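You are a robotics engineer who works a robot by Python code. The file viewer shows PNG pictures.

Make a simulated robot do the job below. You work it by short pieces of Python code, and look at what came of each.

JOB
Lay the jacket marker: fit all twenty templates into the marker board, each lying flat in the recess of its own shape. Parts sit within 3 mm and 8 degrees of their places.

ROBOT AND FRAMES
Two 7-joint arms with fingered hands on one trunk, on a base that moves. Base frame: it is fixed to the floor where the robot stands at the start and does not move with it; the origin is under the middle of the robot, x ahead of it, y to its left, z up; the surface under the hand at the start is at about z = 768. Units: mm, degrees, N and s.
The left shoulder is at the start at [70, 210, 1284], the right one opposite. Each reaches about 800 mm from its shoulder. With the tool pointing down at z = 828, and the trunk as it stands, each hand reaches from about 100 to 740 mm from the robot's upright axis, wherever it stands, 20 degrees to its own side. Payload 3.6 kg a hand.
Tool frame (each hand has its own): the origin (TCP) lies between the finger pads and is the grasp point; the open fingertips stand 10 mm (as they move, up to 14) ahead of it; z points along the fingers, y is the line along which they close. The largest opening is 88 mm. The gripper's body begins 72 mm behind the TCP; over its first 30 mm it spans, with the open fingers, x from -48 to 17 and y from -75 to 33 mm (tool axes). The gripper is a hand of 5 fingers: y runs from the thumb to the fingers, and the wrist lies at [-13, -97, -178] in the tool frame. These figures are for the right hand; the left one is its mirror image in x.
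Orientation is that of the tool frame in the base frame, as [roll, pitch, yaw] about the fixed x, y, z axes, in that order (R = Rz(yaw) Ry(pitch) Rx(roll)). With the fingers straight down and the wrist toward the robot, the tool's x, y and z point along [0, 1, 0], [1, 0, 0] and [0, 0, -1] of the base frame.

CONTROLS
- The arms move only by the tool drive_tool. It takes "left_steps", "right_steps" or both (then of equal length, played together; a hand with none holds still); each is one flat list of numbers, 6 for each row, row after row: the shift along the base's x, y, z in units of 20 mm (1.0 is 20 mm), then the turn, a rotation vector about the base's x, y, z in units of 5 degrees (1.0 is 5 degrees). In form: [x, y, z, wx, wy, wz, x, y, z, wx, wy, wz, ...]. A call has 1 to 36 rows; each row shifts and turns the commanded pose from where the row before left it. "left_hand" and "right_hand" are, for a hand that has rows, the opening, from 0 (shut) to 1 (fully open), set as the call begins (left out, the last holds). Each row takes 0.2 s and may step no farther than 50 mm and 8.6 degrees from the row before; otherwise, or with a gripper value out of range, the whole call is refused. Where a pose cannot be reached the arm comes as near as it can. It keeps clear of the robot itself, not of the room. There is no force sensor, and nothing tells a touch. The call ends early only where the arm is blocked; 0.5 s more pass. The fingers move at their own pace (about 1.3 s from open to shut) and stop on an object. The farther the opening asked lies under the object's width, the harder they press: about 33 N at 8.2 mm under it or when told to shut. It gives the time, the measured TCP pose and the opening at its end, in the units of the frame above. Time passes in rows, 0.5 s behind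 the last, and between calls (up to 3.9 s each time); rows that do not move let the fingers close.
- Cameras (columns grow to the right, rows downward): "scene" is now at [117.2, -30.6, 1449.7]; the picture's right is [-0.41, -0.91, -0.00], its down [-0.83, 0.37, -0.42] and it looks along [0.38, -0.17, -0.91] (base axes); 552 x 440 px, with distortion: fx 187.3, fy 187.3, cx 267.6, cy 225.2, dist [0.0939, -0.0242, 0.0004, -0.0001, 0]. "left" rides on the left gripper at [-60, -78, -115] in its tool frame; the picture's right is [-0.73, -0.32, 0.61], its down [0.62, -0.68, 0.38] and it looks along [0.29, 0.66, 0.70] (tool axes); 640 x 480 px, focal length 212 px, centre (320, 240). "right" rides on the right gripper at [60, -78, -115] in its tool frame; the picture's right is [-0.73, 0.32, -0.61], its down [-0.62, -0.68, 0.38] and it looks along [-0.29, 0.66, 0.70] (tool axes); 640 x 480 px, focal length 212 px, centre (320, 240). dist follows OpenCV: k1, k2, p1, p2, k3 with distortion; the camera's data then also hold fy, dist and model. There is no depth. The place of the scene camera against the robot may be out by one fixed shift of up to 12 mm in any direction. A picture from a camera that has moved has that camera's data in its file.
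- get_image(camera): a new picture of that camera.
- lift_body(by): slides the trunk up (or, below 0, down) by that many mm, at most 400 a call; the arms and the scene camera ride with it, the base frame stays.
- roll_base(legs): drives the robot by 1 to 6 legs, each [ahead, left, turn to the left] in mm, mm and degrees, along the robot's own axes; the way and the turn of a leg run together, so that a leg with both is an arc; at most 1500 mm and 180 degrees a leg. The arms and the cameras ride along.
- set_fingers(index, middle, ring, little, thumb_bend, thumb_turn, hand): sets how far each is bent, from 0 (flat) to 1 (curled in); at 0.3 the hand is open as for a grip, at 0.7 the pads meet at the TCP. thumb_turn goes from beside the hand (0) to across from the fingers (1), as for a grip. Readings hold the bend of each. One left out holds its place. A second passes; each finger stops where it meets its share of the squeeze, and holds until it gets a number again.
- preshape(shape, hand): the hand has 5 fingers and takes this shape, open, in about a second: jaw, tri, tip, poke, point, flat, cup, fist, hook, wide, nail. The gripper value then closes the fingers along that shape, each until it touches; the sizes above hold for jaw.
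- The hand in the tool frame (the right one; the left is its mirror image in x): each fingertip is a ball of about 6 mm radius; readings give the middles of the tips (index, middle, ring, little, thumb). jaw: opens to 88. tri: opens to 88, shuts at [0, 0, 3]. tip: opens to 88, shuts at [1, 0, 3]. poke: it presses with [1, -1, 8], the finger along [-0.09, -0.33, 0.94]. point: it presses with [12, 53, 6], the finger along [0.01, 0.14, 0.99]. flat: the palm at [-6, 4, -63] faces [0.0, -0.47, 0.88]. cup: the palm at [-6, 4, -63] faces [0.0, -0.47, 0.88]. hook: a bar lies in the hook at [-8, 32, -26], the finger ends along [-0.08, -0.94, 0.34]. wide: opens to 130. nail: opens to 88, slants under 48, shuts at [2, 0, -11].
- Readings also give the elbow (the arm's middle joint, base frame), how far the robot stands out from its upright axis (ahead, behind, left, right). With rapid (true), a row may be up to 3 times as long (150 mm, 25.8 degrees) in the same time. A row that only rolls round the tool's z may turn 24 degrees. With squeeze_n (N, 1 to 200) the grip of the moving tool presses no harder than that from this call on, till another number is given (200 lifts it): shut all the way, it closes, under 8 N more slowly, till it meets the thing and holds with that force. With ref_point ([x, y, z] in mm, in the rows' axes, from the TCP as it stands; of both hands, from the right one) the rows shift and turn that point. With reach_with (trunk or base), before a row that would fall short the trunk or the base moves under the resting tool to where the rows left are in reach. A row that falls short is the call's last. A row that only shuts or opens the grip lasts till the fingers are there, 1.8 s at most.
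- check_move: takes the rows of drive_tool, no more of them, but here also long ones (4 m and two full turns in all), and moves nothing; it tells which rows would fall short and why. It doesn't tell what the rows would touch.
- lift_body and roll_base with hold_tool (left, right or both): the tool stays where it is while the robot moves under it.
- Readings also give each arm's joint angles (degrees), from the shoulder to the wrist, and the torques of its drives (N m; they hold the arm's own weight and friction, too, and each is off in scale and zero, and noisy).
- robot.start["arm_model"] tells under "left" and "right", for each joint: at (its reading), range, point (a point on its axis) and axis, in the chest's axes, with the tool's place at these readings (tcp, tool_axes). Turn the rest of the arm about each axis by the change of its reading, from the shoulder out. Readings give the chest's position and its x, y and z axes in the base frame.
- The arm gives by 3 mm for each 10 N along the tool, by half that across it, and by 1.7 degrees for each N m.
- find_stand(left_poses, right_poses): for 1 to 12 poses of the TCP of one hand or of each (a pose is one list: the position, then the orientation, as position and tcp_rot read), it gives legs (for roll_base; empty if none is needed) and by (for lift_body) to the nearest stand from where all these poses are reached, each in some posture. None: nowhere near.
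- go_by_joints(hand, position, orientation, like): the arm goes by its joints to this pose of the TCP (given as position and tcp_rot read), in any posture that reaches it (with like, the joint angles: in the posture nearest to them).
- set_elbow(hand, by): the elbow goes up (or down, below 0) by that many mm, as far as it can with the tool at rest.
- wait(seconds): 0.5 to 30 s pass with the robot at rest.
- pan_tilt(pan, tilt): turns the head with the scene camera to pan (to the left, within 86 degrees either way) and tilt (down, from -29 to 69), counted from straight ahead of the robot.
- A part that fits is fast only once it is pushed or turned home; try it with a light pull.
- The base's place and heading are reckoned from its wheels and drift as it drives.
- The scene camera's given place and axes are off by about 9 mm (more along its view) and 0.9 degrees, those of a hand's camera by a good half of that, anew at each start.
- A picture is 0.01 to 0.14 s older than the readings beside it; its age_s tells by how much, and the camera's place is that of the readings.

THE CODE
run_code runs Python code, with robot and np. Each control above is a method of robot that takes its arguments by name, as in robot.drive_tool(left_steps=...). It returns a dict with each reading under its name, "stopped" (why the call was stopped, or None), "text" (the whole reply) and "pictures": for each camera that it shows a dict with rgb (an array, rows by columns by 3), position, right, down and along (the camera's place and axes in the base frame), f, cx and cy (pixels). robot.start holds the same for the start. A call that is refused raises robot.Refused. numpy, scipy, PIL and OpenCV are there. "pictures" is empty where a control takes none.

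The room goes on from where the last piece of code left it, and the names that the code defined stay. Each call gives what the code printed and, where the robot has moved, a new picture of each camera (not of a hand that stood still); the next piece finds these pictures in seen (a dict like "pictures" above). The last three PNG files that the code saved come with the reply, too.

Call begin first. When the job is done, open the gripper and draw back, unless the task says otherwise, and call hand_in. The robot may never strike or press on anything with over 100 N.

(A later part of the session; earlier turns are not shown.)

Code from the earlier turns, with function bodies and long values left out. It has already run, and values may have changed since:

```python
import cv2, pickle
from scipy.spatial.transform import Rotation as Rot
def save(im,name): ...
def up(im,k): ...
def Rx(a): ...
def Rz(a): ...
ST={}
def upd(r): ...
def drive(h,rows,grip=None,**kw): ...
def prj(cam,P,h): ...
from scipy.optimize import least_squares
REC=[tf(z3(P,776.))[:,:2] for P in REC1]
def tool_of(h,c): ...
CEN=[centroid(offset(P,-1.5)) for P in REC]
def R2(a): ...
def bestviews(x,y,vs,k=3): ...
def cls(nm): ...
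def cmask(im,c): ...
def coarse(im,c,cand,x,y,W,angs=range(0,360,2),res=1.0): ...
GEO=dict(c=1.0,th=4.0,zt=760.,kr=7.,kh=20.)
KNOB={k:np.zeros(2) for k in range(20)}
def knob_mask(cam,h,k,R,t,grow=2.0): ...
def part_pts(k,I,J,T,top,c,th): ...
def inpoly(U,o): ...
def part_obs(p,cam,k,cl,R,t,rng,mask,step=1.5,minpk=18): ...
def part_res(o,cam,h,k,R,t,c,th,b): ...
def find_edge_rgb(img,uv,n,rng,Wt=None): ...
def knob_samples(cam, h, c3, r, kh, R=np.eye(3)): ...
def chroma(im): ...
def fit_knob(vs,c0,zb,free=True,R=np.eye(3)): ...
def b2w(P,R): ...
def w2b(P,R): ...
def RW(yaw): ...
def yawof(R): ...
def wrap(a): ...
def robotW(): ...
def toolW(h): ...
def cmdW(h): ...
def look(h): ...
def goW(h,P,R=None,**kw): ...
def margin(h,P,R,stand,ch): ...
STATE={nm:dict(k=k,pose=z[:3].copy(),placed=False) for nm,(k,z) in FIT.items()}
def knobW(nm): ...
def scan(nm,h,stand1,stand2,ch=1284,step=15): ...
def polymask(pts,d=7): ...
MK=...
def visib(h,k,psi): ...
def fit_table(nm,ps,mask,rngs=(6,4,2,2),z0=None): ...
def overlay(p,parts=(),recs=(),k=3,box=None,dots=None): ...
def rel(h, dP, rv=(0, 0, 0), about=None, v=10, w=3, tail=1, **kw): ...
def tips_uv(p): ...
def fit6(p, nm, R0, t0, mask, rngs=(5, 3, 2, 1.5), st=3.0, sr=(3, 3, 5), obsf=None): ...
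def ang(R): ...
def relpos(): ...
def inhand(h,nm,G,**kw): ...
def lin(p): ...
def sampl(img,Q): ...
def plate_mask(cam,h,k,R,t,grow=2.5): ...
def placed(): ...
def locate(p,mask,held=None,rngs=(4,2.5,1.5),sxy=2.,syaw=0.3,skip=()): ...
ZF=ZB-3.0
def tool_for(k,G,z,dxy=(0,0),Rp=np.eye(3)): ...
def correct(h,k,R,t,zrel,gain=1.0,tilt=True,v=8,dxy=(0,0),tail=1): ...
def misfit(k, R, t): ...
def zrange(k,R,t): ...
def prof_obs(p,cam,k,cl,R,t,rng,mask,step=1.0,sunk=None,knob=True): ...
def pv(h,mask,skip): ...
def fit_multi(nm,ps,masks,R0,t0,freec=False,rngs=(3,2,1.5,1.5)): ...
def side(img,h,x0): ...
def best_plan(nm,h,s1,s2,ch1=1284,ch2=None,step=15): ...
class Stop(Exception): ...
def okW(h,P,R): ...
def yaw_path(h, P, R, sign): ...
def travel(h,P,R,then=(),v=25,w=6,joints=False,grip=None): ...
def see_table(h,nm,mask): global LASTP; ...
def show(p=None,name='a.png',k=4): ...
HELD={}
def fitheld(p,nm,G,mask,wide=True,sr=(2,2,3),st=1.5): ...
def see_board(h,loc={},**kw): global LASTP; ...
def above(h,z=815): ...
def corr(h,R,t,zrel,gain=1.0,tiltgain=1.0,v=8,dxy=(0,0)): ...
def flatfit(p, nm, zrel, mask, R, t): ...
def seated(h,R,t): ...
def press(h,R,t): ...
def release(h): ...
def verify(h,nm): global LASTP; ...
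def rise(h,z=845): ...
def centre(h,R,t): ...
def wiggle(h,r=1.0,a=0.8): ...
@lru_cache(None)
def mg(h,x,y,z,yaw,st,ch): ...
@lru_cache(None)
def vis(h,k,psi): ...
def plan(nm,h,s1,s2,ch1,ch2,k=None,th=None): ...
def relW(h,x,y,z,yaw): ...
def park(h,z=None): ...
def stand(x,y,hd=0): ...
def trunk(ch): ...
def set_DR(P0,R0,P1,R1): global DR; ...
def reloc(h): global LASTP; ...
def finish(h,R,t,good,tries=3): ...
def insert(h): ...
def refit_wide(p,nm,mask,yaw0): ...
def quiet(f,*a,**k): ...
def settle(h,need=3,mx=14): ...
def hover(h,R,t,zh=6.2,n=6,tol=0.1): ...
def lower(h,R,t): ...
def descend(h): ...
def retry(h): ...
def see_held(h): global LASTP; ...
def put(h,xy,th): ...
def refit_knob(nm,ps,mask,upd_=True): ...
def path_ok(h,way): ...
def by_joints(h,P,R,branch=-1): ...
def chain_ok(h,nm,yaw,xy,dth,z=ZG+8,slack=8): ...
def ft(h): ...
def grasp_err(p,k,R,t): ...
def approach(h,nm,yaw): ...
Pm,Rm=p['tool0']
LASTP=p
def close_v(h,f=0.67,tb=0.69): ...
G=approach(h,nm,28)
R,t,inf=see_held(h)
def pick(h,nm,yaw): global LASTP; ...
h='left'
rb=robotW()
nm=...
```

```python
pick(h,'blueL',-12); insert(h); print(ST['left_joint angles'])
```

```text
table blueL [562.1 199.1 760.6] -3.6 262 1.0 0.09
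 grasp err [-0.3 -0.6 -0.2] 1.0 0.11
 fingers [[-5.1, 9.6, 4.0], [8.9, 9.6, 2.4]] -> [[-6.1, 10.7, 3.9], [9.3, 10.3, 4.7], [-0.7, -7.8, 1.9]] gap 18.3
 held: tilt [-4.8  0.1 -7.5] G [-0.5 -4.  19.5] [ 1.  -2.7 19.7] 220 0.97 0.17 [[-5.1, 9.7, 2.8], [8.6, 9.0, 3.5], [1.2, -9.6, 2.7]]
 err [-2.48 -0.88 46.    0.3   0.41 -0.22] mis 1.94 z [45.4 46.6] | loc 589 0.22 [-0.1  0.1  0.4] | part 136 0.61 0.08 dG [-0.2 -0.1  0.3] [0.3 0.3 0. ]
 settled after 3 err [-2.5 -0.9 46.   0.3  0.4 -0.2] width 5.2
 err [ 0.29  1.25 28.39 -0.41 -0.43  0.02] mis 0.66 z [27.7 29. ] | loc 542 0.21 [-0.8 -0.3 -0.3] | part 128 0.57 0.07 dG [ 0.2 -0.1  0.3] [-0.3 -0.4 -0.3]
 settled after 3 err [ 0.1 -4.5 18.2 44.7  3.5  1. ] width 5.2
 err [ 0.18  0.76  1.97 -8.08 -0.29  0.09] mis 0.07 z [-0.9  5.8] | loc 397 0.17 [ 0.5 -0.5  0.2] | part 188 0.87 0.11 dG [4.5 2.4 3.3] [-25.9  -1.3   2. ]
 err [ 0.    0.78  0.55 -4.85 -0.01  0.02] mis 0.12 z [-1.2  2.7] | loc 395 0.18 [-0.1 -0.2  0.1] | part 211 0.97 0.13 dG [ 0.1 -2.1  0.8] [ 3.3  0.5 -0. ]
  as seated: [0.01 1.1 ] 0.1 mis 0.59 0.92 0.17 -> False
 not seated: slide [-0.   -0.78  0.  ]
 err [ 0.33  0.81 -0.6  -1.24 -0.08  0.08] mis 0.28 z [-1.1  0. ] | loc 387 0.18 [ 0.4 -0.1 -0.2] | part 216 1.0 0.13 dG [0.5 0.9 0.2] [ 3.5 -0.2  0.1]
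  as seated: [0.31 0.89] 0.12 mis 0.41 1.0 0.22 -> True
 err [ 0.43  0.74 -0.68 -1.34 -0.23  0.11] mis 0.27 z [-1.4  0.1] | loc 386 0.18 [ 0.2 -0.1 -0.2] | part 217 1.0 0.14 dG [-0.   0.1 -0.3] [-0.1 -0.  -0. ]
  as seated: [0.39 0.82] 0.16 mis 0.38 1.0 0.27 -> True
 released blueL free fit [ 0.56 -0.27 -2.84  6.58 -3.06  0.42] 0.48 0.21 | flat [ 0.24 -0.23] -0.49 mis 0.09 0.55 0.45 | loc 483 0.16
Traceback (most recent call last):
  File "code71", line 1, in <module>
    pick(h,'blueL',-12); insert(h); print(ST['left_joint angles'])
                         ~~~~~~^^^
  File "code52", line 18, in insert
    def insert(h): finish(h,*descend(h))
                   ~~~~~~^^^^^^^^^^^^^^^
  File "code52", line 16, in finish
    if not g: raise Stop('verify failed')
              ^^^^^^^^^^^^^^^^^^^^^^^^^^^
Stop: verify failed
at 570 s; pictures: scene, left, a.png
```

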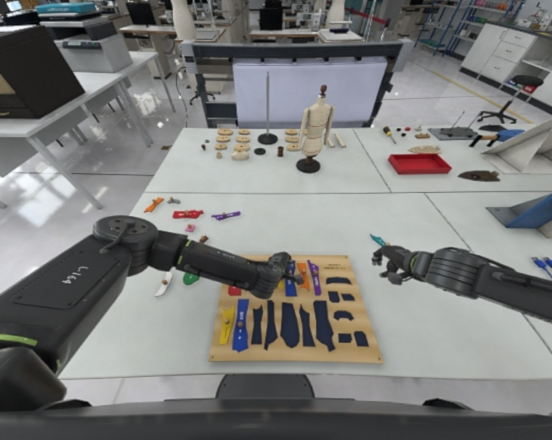

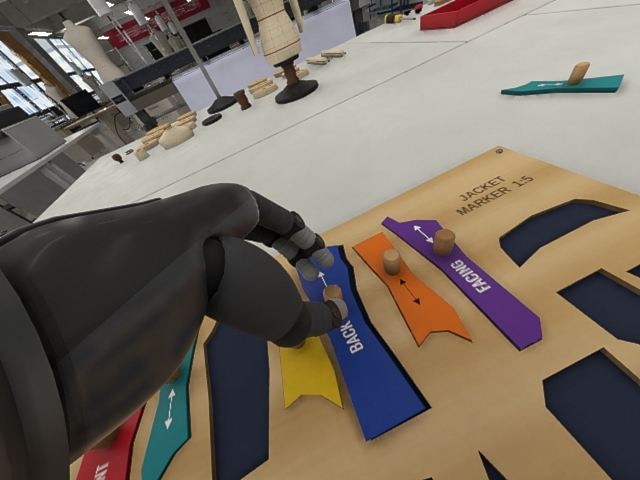

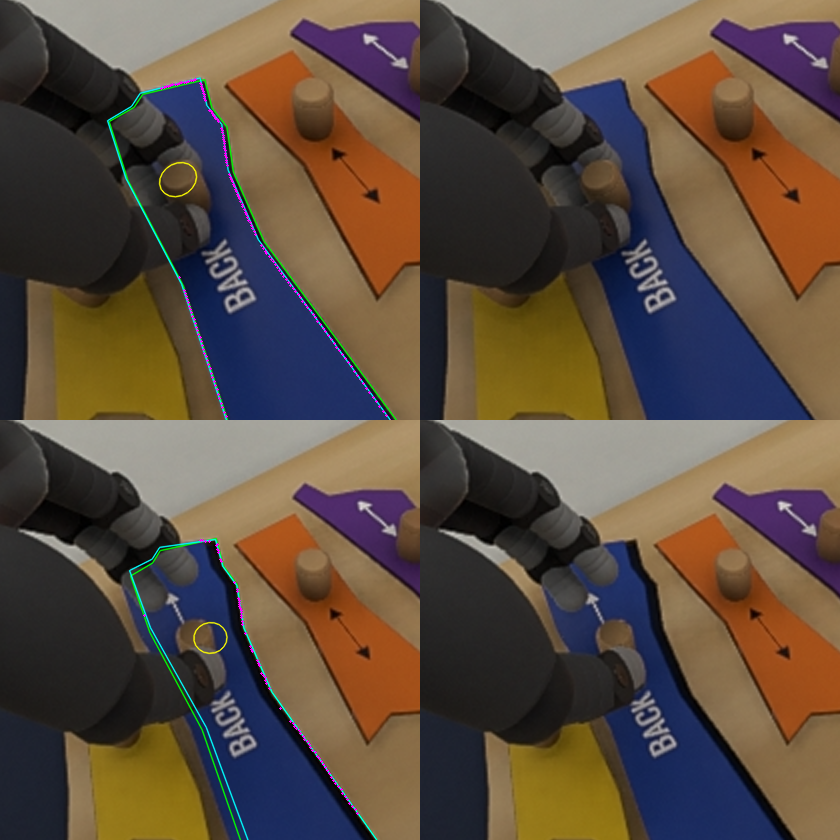

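```python
STATE['blueL']['placed']=False
print(ang(toolW(h)[1]).round(1),toolW(h)[0].round(1),ft(h))
p=look(h); li=locate(p,MK[h,'open'],skip=['blueL']); k=4; best=None
for dz,dy,tx in[(3,3,0),(3,6,0),(3,4,8),(5,6,15),(3,0,0),(8,3,0),(14,0,0)]:
    R,t,inf=fit6(p,'blueL',Rx(np.radians(tx)),np.r_[CEN[4]+[0,dy],ZF+dz],MK[h,'open'],obsf=prof_obs,rngs=(6,4,3,2,1.5),st=3,sr=(5,5,4)); print((t-np.r_[CEN[k],ZF]).round(1),ang(R).round(1),inf['n'],inf['fr'],inf['e'])
    if best is None or inf['fr']>best[2]['fr']: best=(R,t,inf)
R,t,inf=best; g=lambda a:(255*(a/255.)**0.7).astype(np.uint8)
save(np.hstack([g(overlay(p,[(k,R,t)],[k],k=3,box=(250,210,480,460),dots=inf['q'])),g(overlay(p,k=3,box=(250,210,480,460)))]),'a.png')
```

```text
[177.4  22.7  87.9] [ 429.5 -297.2  813.7] ([[-7.3, 16.4, 1.9], [8.5, 16.5, 4.0], [0.5, -18.0, 1.7]], [0.6, 0.6, 0.95, 0.97, 0.6, 1.0], 21.7, 'tri')
[0.2 4.3 1.5] [ 1.9 -0.4  1. ] 197 0.99 0.07
[0.2 4.3 1.4] [ 1.6 -0.4  1. ] 197 0.99 0.07
[0.3 4.4 1.7] [ 2.9 -0.6  1. ] 197 0.99 0.08
[0.3 4.4 1.6] [ 2.8 -0.5  1. ] 197 0.99 0.07
[0.2 4.3 1.5] [ 1.9 -0.4  1. ] 197 0.99 0.07
[0.2 4.3 1.5] [ 1.8 -0.4  1. ] 197 0.99 0.07
[-0.6  1.1 20.9] [-8.3 -3.9  0.4] 152 0.7 0.15
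at 570 s; pictures: a.png
```

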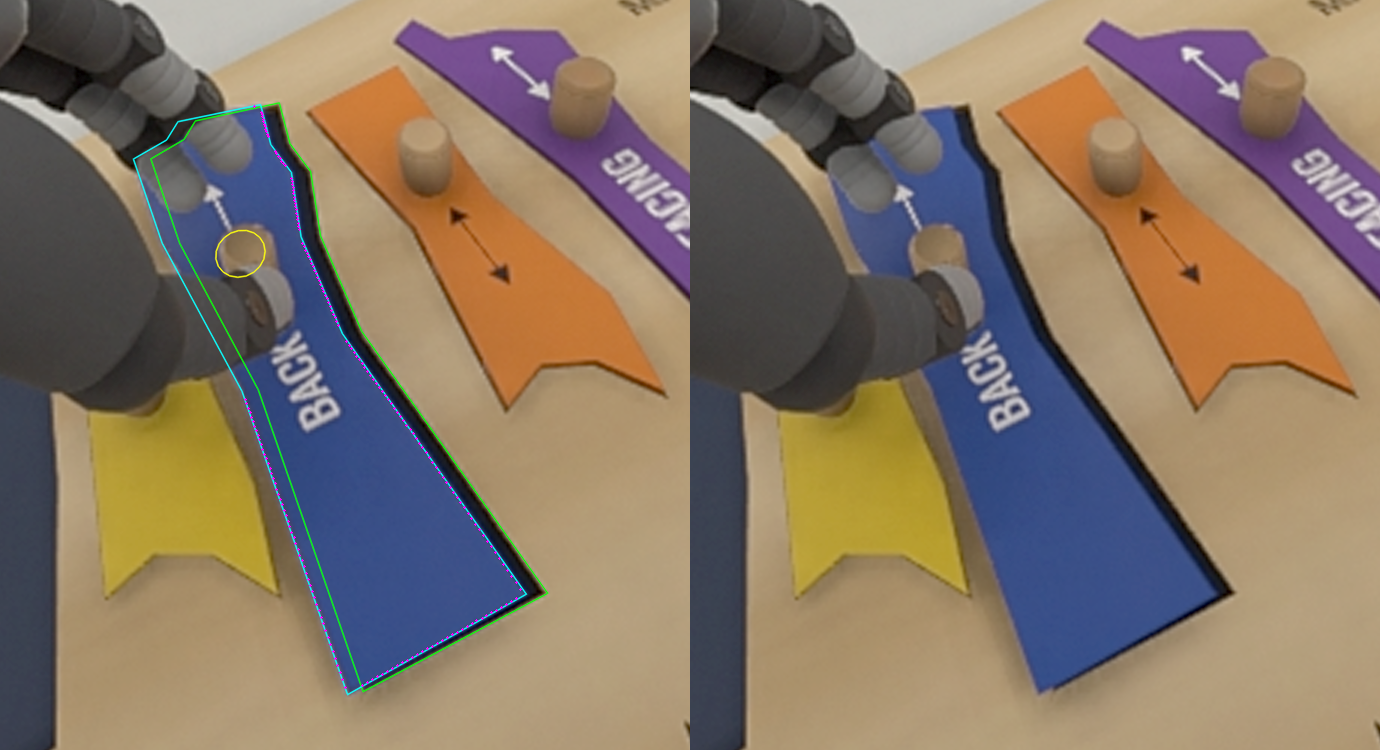

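```python
LOG=[]
def okfit(inf): return inf['n']>=30 and inf['e']<0.25 and inf['fr']>0.45 and inf.get('inl',0)>0.85
def fit6(p,nm,R0,t0,mask,rngs=(5,3,2,1.5),st=3.,sr=(3,3,5),obsf=None):
    k=STATE[nm]['k']; x=np.zeros(6); piv=np.r_[KNOB[k],15.]; obsf=obsf or prof_obs
    def ps(x):
        R=Rot.from_rotvec(np.radians(x[3:])).as_matrix()@R0; return R,t0+R0@piv+x[:3]-R@piv
    W=0.35/np.r_[np.ones(3)*st,sr]
    for rng in rngs:
        o=obsf(p,p['c'],k,cls(nm),*ps(x),rng,mask,step=1.0)
        if not o or len(o['q'])<8: return R0,t0,dict(fr=0,e=9,n=0,inl=0,q=None)
        # priors stay quadratic; only the edge residuals are robustified
        c=max(0.3,rng*0.15)
        def f(x):
            r=part_res(o,p['c'],p['cam'],k,*ps(x),GEO['c'],GEO['th'],-0.25); return np.r_[np.sign(r)*c*np.sqrt(np.log1p((r/c)**2)),x*W]
        sol=least_squares(f,x,method='lm',max_nfev=150); x=sol.x
    r=part_res(o,p['c'],p['cam'],k,*ps(x),GEO['c'],GEO['th'],-0.25); cov=np.linalg.inv(sol.jac.T@sol.jac+1e-9*np.eye(6))*0.35**2
    return *ps(x),dict(fr=round(float((np.abs(r)<0.7).sum()/o['ntot']),2),inl=round(float((np.abs(r)<0.7).mean()),2),e=round(float(1.48*np.median(np.abs(r))),2),n=len(r),sd=np.sqrt(np.diag(cov)).round(2),q=o['q'])
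def fitheld(p,nm,G,mask,wide=True,sr=(2,2,3),st=1.0):
    h=p['cam']; Pm,Rm=tool_of(h,p['c']); R0,t0=Rm@G[0],Pm+Rm@G[1]; LOG.append((p,nm,G)); del LOG[:-60]
    R,t,inf=fit6(p,nm,R0,t0,mask,rngs=(3,2,1.5,1.5),st=st,sr=sr)
    if wide and (not okfit(inf) or inf['fr']<0.8):
        for rngs,dy in(((6,4,3,2,1.5,1.5),0),((8,6,4,3,2,1.5),8),((8,6,4,3,2,1.5),-8)):
            M=Rz(np.radians(dy)); pv_=t0+R0@np.r_[KNOB[STATE[nm]['k']],15]
            R2_,t2,inf2=fit6(p,nm,M@R0,pv_+M@(t0-pv_),mask,rngs=rngs,st=1.2,sr=(2,2,8))
            tl=np.degrees(np.arccos(np.clip(R2_[:,2]@R0[:,2],-1,1)))
            if tl<12 and inf2['fr']>inf['fr']+(0.15 if okfit(inf) else 0.03): R,t,inf=R2_,t2,inf2
            if okfit(inf) and inf['fr']>0.8: break
    return R,t,inf,(Rm.T@R,Rm.T@(t-Pm))
def see_board(h,loc={},**kw):
    global LASTP
    nm,G=HELD[h]; p=look(h); k=STATE[nm]['k']; Pm,Rm=p['tool0']
    li=locate(p,MK[h,'shut'],(k,Rm@G[0],Pm+Rm@G[1]),**loc); Pm,Rm=tool_of(h,p['c'])
    R,t,inf,G2=fitheld(p,nm,G,MK[h,'shut'],**kw); p['fit']=(k,R,t,inf); p['li']=li; LASTP=p
    err=np.r_[t-np.r_[CEN[k],ZF],ang(R)]
    print(' err',err.round(1),'mis',round(misfit(k,R,t),2),'z',np.round(zrange(k,R,t),1),'| loc',li['n'],li['e'],'| part',inf['n'],inf['fr'],inf['inl'],inf['e'],'dG',(G2[1]-G[1]).round(1),ang(Rm@G2[0]@G[0].T@Rm.T).round(1))
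    if inf['fr']<0.45 or inf['inl']<0.75 or li['n']<40 or li['e']>0.4: show(); raise Stop('poor fit over board')
    if np.abs(err[3:5]).max()>9: show(); raise Stop('large tilt')
    HELD[h]=(nm,G2); return R,t,err
def corr(h,R,t,zrel,gain=1.0,tiltgain=1.0,v=8,dxy=(0,0)):
    k=STATE[HELD[h][0]]['k']; a=ang(R); rv=-np.array([a[0]*tiltgain,a[1]*tiltgain,a[2]*gain]); d=np.r_[CEN[k]+dxy,ZF+zrel]-t; d[:2]*=gain
    M=Rot.from_rotvec(np.radians(rv)).as_matrix()
    if np.degrees(np.arccos(-(M@LASTP['tool'][1])[2,2]))>10: raise Stop('hand would tilt too far')
    return rel(h,d+(M-np.eye(3))@(LASTP['tool'][0]-t),rv,v=v,tail=1)
def release(h):
    nm=HELD[h][0]; S=STATE[nm]; k=S['k']
    drive(h,[[0]*6],grip=0.27); u=-cmdW(h)[1][:,2]; rel(h,u*12,v=4,tail=0); rel(h,[0,0,20],v=10,tail=2)
    S.update(placed=True,R=np.eye(3),t=np.r_[CEN[k],ZF]); del HELD[h]
    return verify(h,nm)
def see_lying(h,nm,R,t):
    global LASTP
    k=STATE[nm]['k']; p=look(h); li=locate(p,MK[h,'open']|plate_mask(p['c'],h,k,R,t),skip=[nm]); p['tool0']=tool_of(h,p['c'])
    R,t,inf=fit6(p,nm,R,t,MK[h,'open'],rngs=(4,3,2,1.5),st=np.array([2,2,0.3]),sr=(1,1,2)); p['fit']=(k,R,t,inf); LASTP=p
    print(' lying',(t-np.r_[CEN[k],ZF]).round(1),ang(R).round(1),inf['n'],inf['fr'],inf['e'],li['n'],li['e'])
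    if not okfit(inf): show(); raise Stop('poor fit')
    return p,R,t
def regrip(h,nm,yaw,R,t):
    k=STATE[nm]['k']; kn=t+R@np.r_[KNOB[k],19.3]
    travel(h,np.r_[kn[:2],840],RW(yaw),then=[(kn-[0,0,4],RW(yaw))],grip=0.3,v=15,w=4)
    p,R,t=see_lying(h,nm,R,t); rel(h,grasp_err(p,k,R,t)+[0,0,20],v=10)
    p,R,t=see_lying(h,nm,R,t); d=grasp_err(p,k,R,t); rel(h,[d[0],d[1],0]); rel(h,[0,0,d[2]+1],v=5)
    for i in range(4):
        p,R,t=see_lying(h,nm,R,t); d=grasp_err(p,k,R,t)
        if np.abs(d[:2]).max()<0.9 and abs(d[2])<1.5 or i==3: break
        rel(h,d*0.75,v=5)
    Pm,Rm=p['tool0']; HELD[h]=(nm,(Rm.T@R,Rm.T@(t-Pm))); STATE[nm]['placed']=False
    close_v(h); upd(robot.wait(seconds=1.5))
rise(h,845); regrip(h,'blueL',-12,R,t); R,t,err=see_board(h); rel(h,[0,0,11],v=3,tail=3); R,t,err=see_board(h); show(k=3)
```

```text
lying [0.2 4.5 2.5] [ 4.8 -0.7  1. ] 241 0.99 0.13 594 0.19
 lying [0.1 4.6 2.8] [ 5.3 -0.4  1.1] 201 0.99 0.14 521 0.21
 lying [0.  4.6 2.9] [ 5.8 -0.2  1.2] 159 0.91 0.18 488 0.22
 fingers [[-5.6, 9.4, 3.8], [9.7, 8.8, 4.1]] -> [[-4.2, 10.3, 3.3], [8.8, 11.4, 3.1], [0.0, -7.9, 2.9]] gap 18.8
 err [-0.8  3.9  5.6  2.7  0.4  1.5] mis 4.86 z [4. 7.] | loc 534 0.2 | part 156 0.8 0.9 0.26 dG [-1.  -0.2 -2.6] [-3.1  0.6  0.3]
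 err [-1.5  3.5 16.2 -1.2  1.5  2.5] mis 5.44 z [14.3 18.5] | loc 538 0.22 | part 151 0.81 0.93 0.23 dG [-1.   0.3 -0.1] [-3.9  0.9  1. ]
at 581 s; pictures: scene, left, a.png
```

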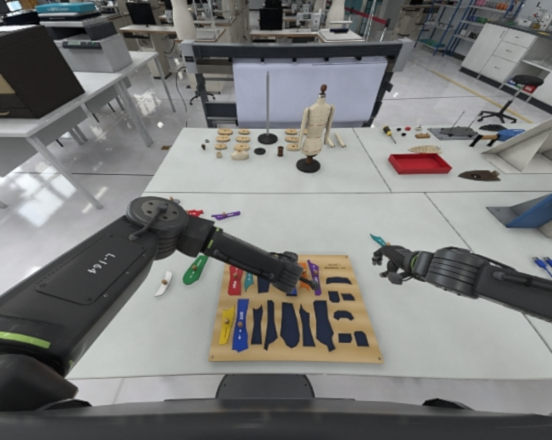

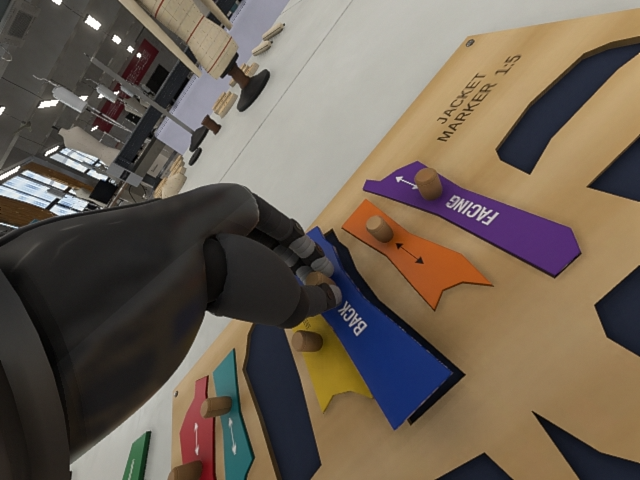

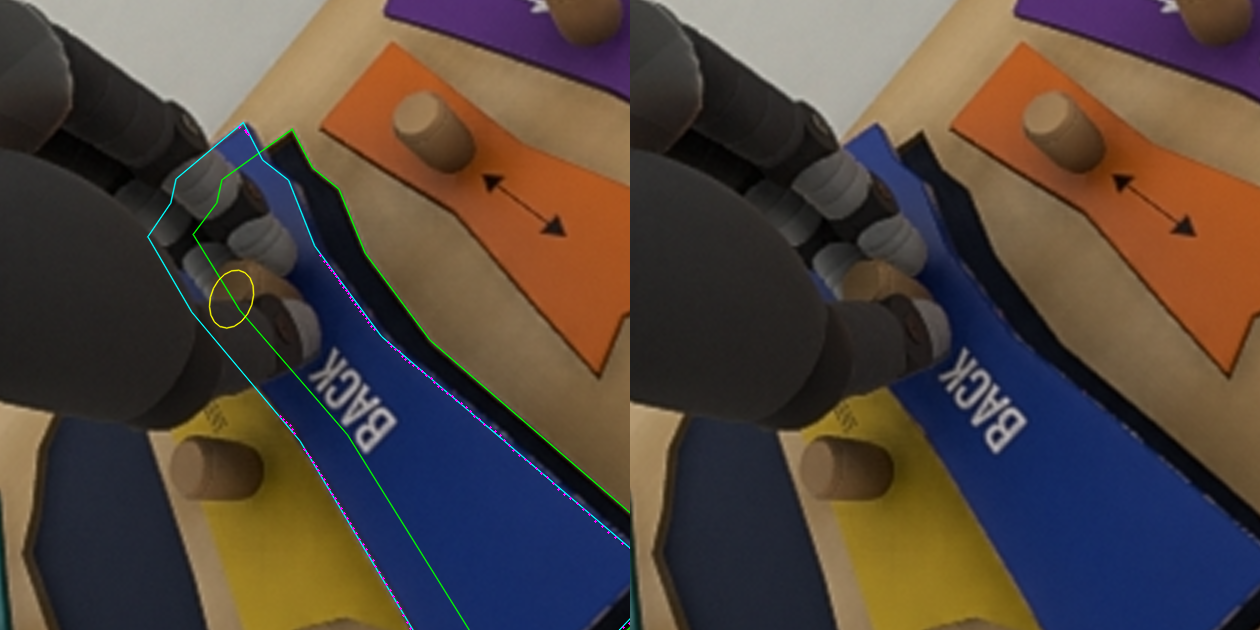

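```python
R,t,err=settle(h,2); R,t,good=lower(h,R,t); show(k=3); print(ang(toolW(h)[1]).round(1))
```

```text
settled after 3 err [-1.5  2.7 18.4 -5.2  0.5  2. ] width 3.7
 settled after 4 err [ 3.5 -0.1 12.1 -1.7 -0.9 -0.4] width 3.7
 err [ 1.4 -0.7  3.  -0.9 -0.9 -0.1] mis 1.01 z [1.5 4.4] | loc 507 0.23 | part 167 0.97 0.99 0.13 dG [-0.7  0.7  3.2] [ 0.2 -0.6  0.2]
 err [ 1.2  0.6  4.4  4.  -0.7 -0.5] mis 0.68 z [2.1 6.6] | loc 529 0.22 | part 151 0.87 1.0 0.15 dG [ 1.  -0.2  0.5] [ 4.4 -0.3 -0.2]
 err [-0.6  1.2  7.6  2.2  0.6  0. ] mis 0.62 z [6. 9.] | loc 521 0.23 | part 150 0.86 0.99 0.15 dG [ 0.2 -0.4 -0.8] [ 0.1  0.8 -0. ]
 err [-0.1  0.4  5.7  0.9  0.7  0.1] mis -0.13 z [4.5 6.8] | loc 528 0.21 | part 148 0.86 1.0 0.13 dG [ 0.  -0.1  0.1] [0.2 0.4 0.1]
 err [-0.2 -0.8 -0.5 -3.7  0.8  0.1] mis 0.14 z [-2.7  1.7] | loc 521 0.24 | part 167 0.93 0.98 0.2 dG [-1.   0.4  0.7] [-4.7  0.1 -0.1]
  as seated: [-0.21 -0.51] 0.37 mis 0.34 0.68 0.47 -> False
[-178.8   -2.7   76.5]
at 591 s; pictures: scene, left, a.png
```

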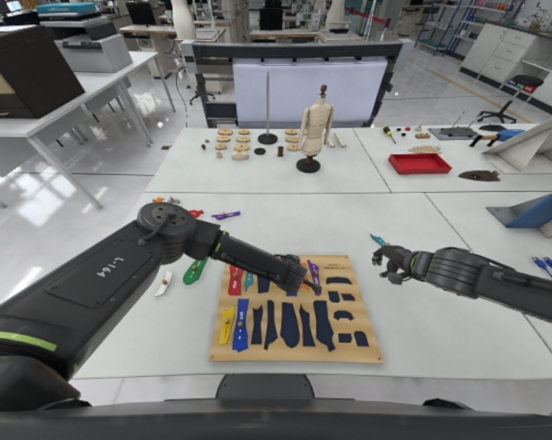

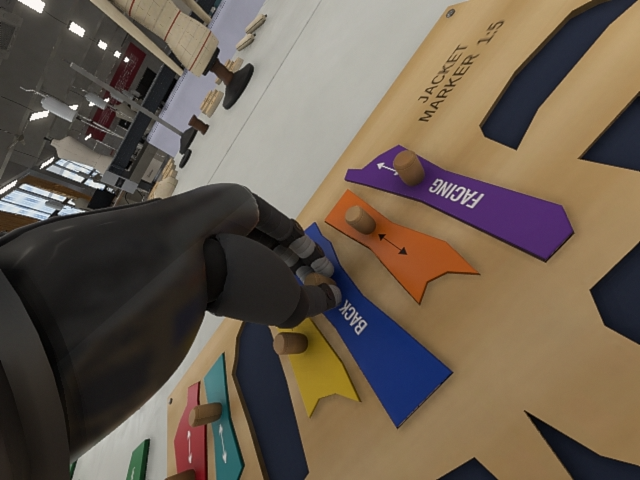

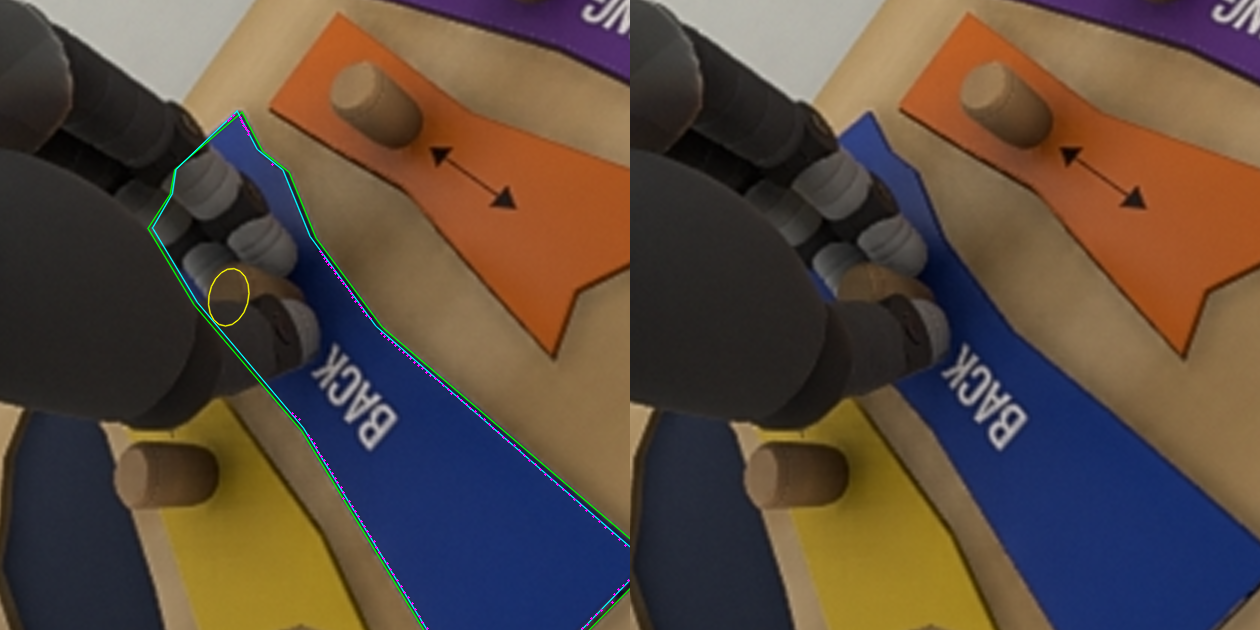

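```python
print(release(h)); im1=show(name=None,k=3)
rise(h,835); travel(h,[420,-290,835],RW(-100)); print(verify(h,'blueL')); save(im1,'a.png'); save(overlay(LASTP,[LASTP['fit'][:3]],[],k=2,box=(150,80,640,480)),'b.png')
```

```text
released blueL free fit [-0.14 -0.49 -1.01 -3.28  0.09  0.04] 0.93 0.19 | flat [-0.18 -0.45] 0.43 mis 0.36 0.78 0.49 | loc 576 0.21
False
 released blueL free fit [ 0.26 -1.23 -0.84 -0.09 -0.21  0.06] 1.0 0.08 | flat [ 0.3  -0.85] -0.06 mis 0.3 0.98 0.16 | loc 848 0.12
True
at 600 s; pictures: scene, left, a.png, b.png
```

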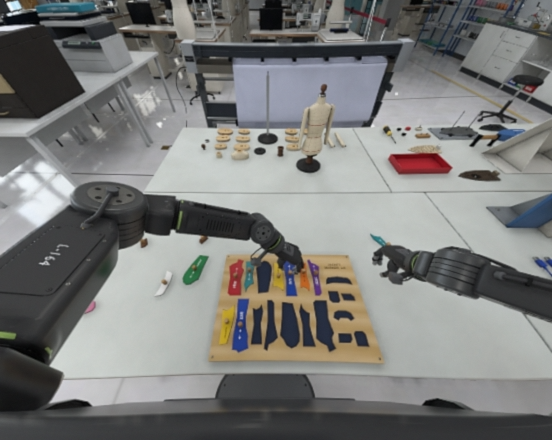

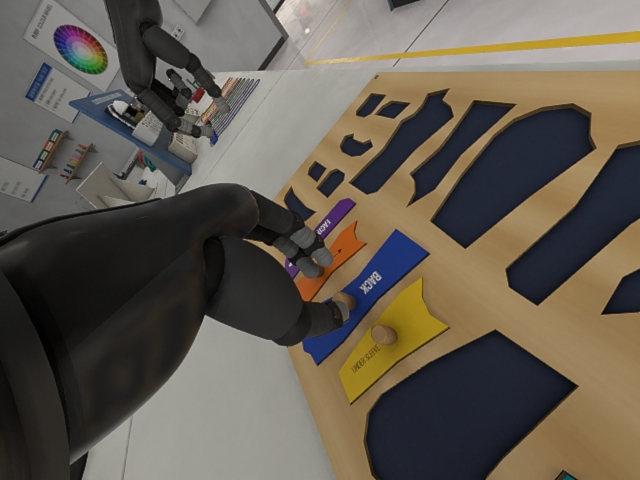

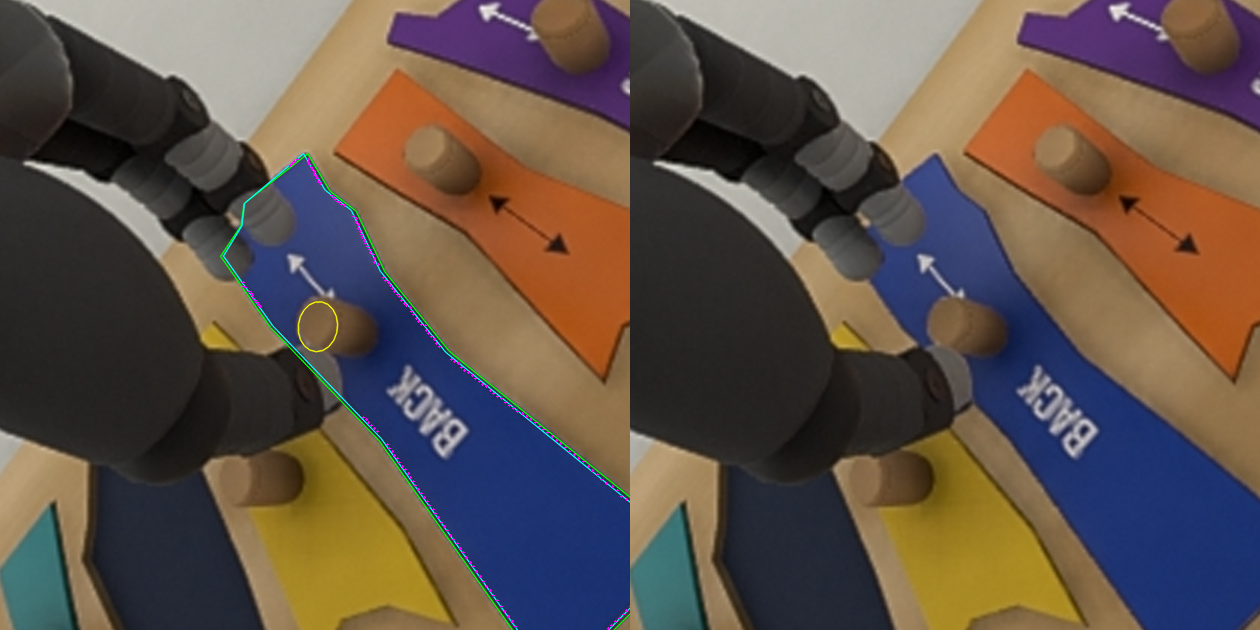

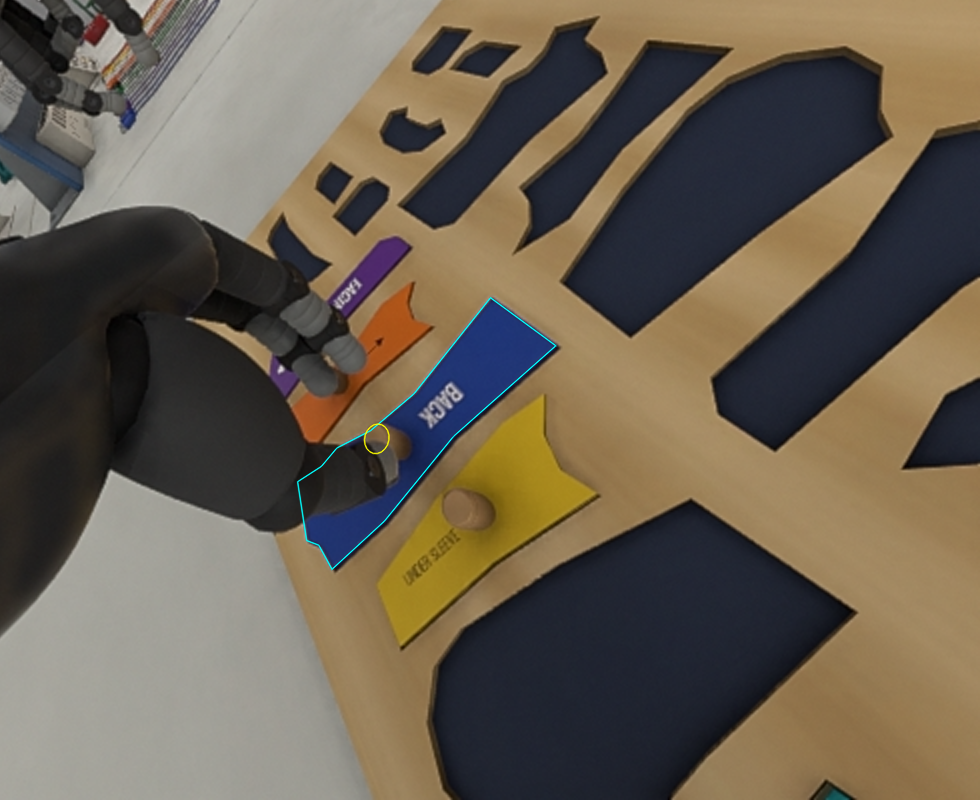

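```python
rise(h,880); travel(h,[400,-150,890],RW(-60)); stand(-10,-350); reloc('left'); rb=robotW()
for nm,hh in(('greenN','left'),('pinkN','left'),('white','left'),('brown2','left'),('tealR','right')):
    for ch in(1214,1284): print(nm,ch,[tuple(map(float,x)) for x in best_plan(nm,hh,rb,rb,ch)[:4]])
print('pink recesses',np.round(REC[15]-CEN[15],1).tolist(),np.round(-(REC[19]-CEN[19]),1).tolist())
```

```text
stand [  -3.7 -348.5    0.9]
reloc 1072 1.0 0.13
drift fix [-0.1  0.6  0. ] -0.05 DR [ 0.36  1.82 -0.05]
greenN 1214 [(45.4, -135.0, 28.0, 31.0, 23.0, 0.76), (42.7, -120.0, 43.0, 20.0, 29.0, 0.76), (37.0, -105.0, 58.0, 15.0, 35.0, 0.74), (36.3, -150.0, 13.0, 42.0, 15.0, 0.72)]
greenN 1284 [(47.7, -120.0, 43.0, 26.0, 30.0, 0.76), (45.6, -135.0, 28.0, 37.0, 23.0, 0.76), (42.5, -105.0, 58.0, 20.0, 36.0, 0.74), (38.0, -150.0, 13.0, 48.0, 16.0, 0.72)]
pinkN 1214 [(39.2, -105.0, 14.0, 36.0, 37.0, 0.47), (38.4, -90.0, 29.0, 44.0, 40.0, 0.45), (38.4, -120.0, -1.0, 24.0, 33.0, 0.47), (36.8, -45.0, 74.0, 41.0, 27.0, 0.39)]
pinkN 1284 [(38.4, -90.0, 29.0, 26.0, 37.0, 0.45), (36.8, -45.0, 74.0, 37.0, 32.0, 0.39), (36.1, -60.0, 59.0, 36.0, 38.0, 0.37), (36.1, -75.0, 44.0, 33.0, 38.0, 0.37)]
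white 1214 [(31.6, -105.0, 159.0, 17.0, 29.0, 0.48), (29.7, -90.0, 174.0, 10.0, 32.0, 0.65), (29.2, -120.0, 144.0, 16.0, 24.0, 0.45), (27.2, -135.0, 129.0, 14.0, 16.0, 0.45)]
white 1284 [(29.6, -105.0, 159.0, 15.0, 23.0, 0.48), (29.3, -120.0, 144.0, 21.0, 16.0, 0.45), (23.3, -90.0, 174.0, 4.0, 27.0, 0.65), (19.5, 15.0, -81.0, 9.0, 6.0, 0.44)]
brown2 1214 [(31.5, -165.0, 69.0, 19.0, 19.0, 0.41), (28.5, -150.0, 84.0, 16.0, 26.0, 0.41), (27.1, -180.0, 54.0, 27.0, 15.0, 0.41), (20.6, -135.0, 99.0, 8.0, 32.0, 0.41)]
brown2 1284 [(26.2, -165.0, 69.0, 14.0, 19.0, 0.41), (24.8, -180.0, 54.0, 24.0, 12.0, 0.41), (17.1, 165.0, 39.0, 29.0, 6.0, 0.38)]
tealR 1214 [(26.8, 30.0, 56.0, 28.0, 14.0, 0.41), (26.3, 0.0, 26.0, 48.0, 5.0, 0.7), (25.5, -135.0, -109.0, 11.0, 10.0, 0.53), (23.9, 45.0, 71.0, 12.0, 14.0, 0.4)]
tealR 1284 [(34.6, 0.0, 26.0, 31.0, 14.0, 0.7), (31.5, 15.0, 41.0, 19.0, 26.0, 0.41), (26.5, -15.0, 11.0, 39.0, 4.0, 0.73), (20.5, -105.0, -79.0, 20.0, 3.0, 0.57)]
pink recesses [[-11.9, 17.5], [-19.2, 10.2], [-19.0, -10.5], [-11.4, -17.8], [18.5, -16.5], [18.1, 16.9]] [[18.5, -16.4], [18.1, 16.8], [-11.9, 17.5], [-19.2, 10.1], [-18.9, -10.5], [-11.5, -17.8]]
at 606 s; pictures: scene, right, left
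```

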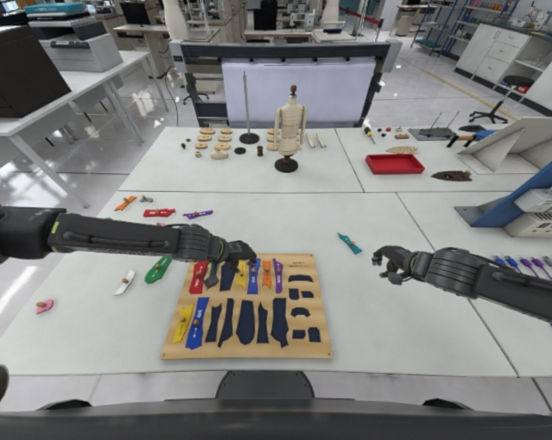

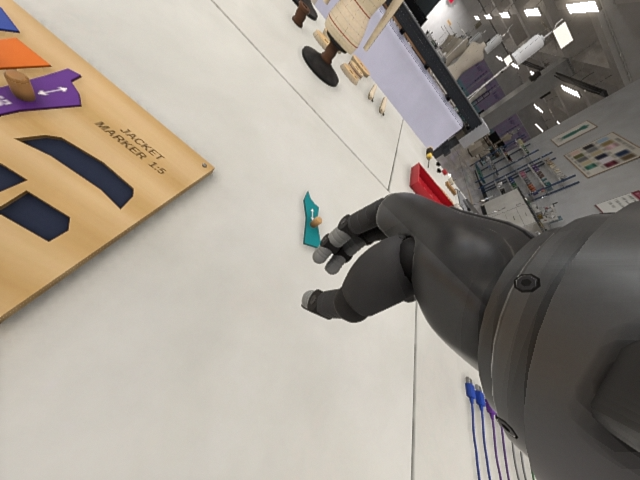

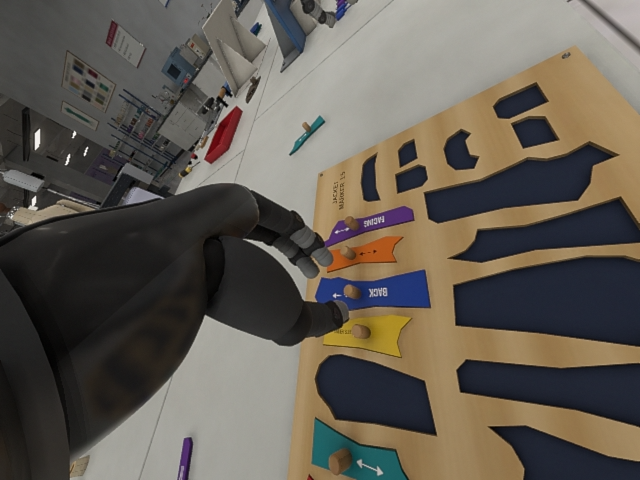

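```python
def do(h,nm,yaw):
    S=STATE[nm]; k=S['k']; good,m=chain_ok(h,nm,yaw,CEN[k]+KNOB[k],-wrap(S['pose'][2]))
    if not good: raise Stop('chain: '+m)
    pick(h,nm,yaw); insert(h); print(ST[h+'_joint angles'])
do('left','greenN',38)
```

```text
table greenN [451.6  42.1 760.4] 163.4 226 1.0 0.09
 grasp err [ 0.4 -0.9  0.1] 0.99 0.09
 fingers [[-5.2, 8.7, 4.2], [8.8, 9.8, 2.8]] -> [[-5.9, 10.0, 4.2], [8.8, 9.8, 2.8], [0.4, -9.4, 2.9]] gap 19.3
 held: tilt [-3.1 -0.2 -2.3] G [ 0.9 -0.2 19.2] [ 1.4  1.4 17.6] 193 0.88 0.15 [[-4.8, 9.9, 3.5], [8.7, 9.2, 2.9], [0.9, -10.3, 2.7]]
 err [ 2.3  0.8 45.7 -0.3  0.6 -0.7] mis 1.64 z [45.1 46.4] | loc 902 0.17 | part 167 0.86 0.99 0.12 dG [-0.1 -0.4  0. ] [-0.5  0.4 -0.8]
 settled after 3 err [ 2.5  0.6 45.6 -0.2  0.6 -0.6] width 5.7
 err [-1.7 -0.2 27.6 -0.5 -0.2 -0.2] mis 1.07 z [27.2 27.9] | loc 825 0.2 | part 184 0.94 0.99 0.11 dG [-0.1 -0.1 -0. ] [-0.3  0.  -0. ]
 settled after 2 err [ 1.1 -0.5 13.8  0.  -0.3 -0. ] width 5.7
 err [ 0.3 -0.   6.8  0.4 -0.3 -0.1] mis -0.33 z [6.3 7.2] | loc 764 0.21 | part 172 0.89 1.0 0.12 dG [ 0.1  0.1 -0. ] [ 0.4 -0.  -0. ]
 err [-0.2 -0.  -0.1 -0.3 -0.3  0.1] mis -0.39 z [-0.6  0.3] | loc 732 0.23 | part 194 0.94 0.94 0.11 dG [ 0.   0.3 -0.5] [-0.7 -0.   0.1]
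  as seated: [-0.1   0.17] -0.18 mis -0.25 0.92 0.2 -> True
 released greenN free fit [-0.64 -0.69 -0.07 -0.18 -0.13  0.02] 0.96 0.08 | flat [-0.62 -0.6 ] -0.05 mis 0.08 0.96 0.1 | loc 833 0.19
[75.7, 42.8, -105.3, 89.6, 120.7, -58.7, -94.1]
at 642 s; pictures: scene, left, a.png
```

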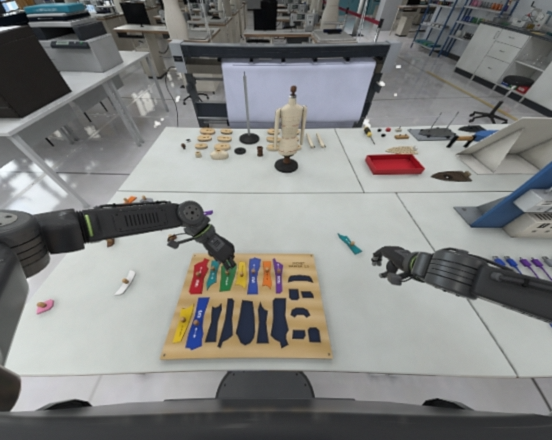

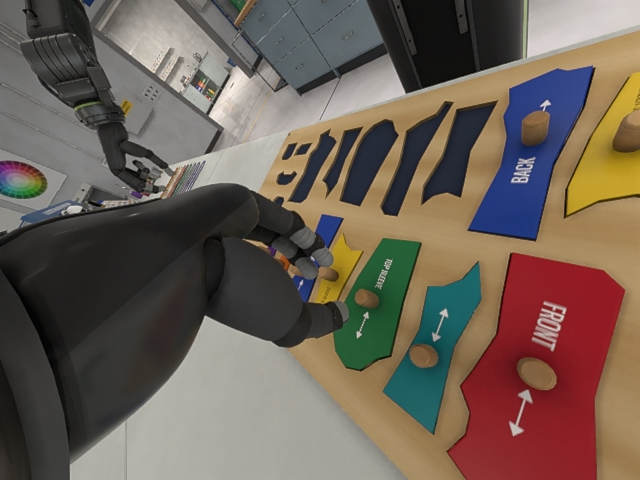

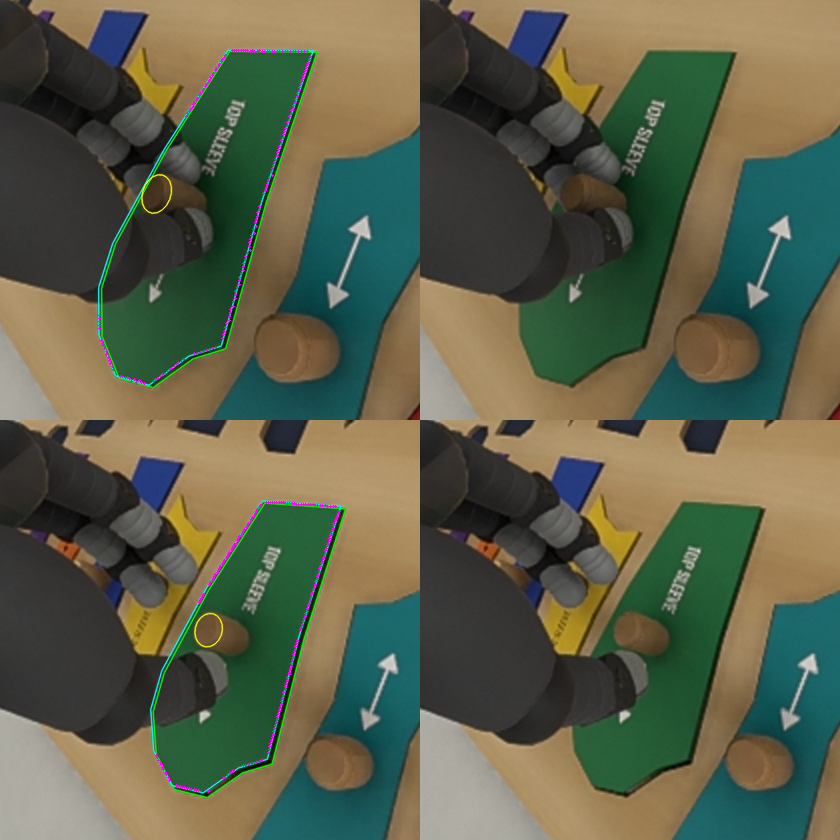

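```python
h='left'; nm='pinkN'; print(chain_ok(h,nm,20,CEN[15],-119)); pick(h,nm,20); print(LASTP['fit'][3]['sd'],LASTP['fit'][3]['n'],HELD[h][1][1])
def showz(p=None,name='a.png',k=8):
    p=p or LASTP; kk,R,t,inf=p['fit']; c=prj(p['c'],t,p['cam']).round().astype(int); box=(c[0]-48,c[1]-48,c[0]+48,c[1]+48)
    a=overlay(p,[(kk,R,t)],[kk],k=k,box=box,dots=inf.get('q')); m=up(MK[p['cam'],'shut' if p['cam'] in HELD else 'open']*255,k)[box[1]*k:box[3]*k,box[0]*k:box[2]*k]; a=a.copy(); a[cv2.Canny(m,50,100)>0]=(255,128,0)
    im=np.hstack([a,overlay(p,k=k,box=box)])
    if name: save(im,name)
    return im
showz()
```

```text
(False, 'left hand would fall short: row 14, 15, 16, 17, 18, 19 (row 14: joint 1, 2 at its end (1 is at the shoulder); short by 92.0 mm and 13.0 degrees; another posture of the ar')
 table pinkN [327.2 332.6 760.4] 119.2 77 1.0 0.07
 grasp err [ 0.7 -0.1 -0.8] 1.0 0.08
 fingers [[-4.7, 8.8, 3.8], [9.2, 10.4, 4.5]] -> [[-6.2, 9.0, 3.3], [8.9, 9.6, 3.0], [-0.3, -9.3, 3.3]] gap 18.6
 held: tilt [ 0.8  0.5 -5.7] G [ 1.8  0.9 20.1] [ 4.   1.4 19.2] 27 0.96 0.17 [[-4.9, 8.3, 3.5], [9.0, 9.5, 2.1], [1.1, -11.2, 2.9]]
[0.24 0.48 0.96 1.32 1.13 0.58] 41 [ 3.3445711  -0.07668668 21.07690482]
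at 661 s; pictures: scene, left, a.png
```

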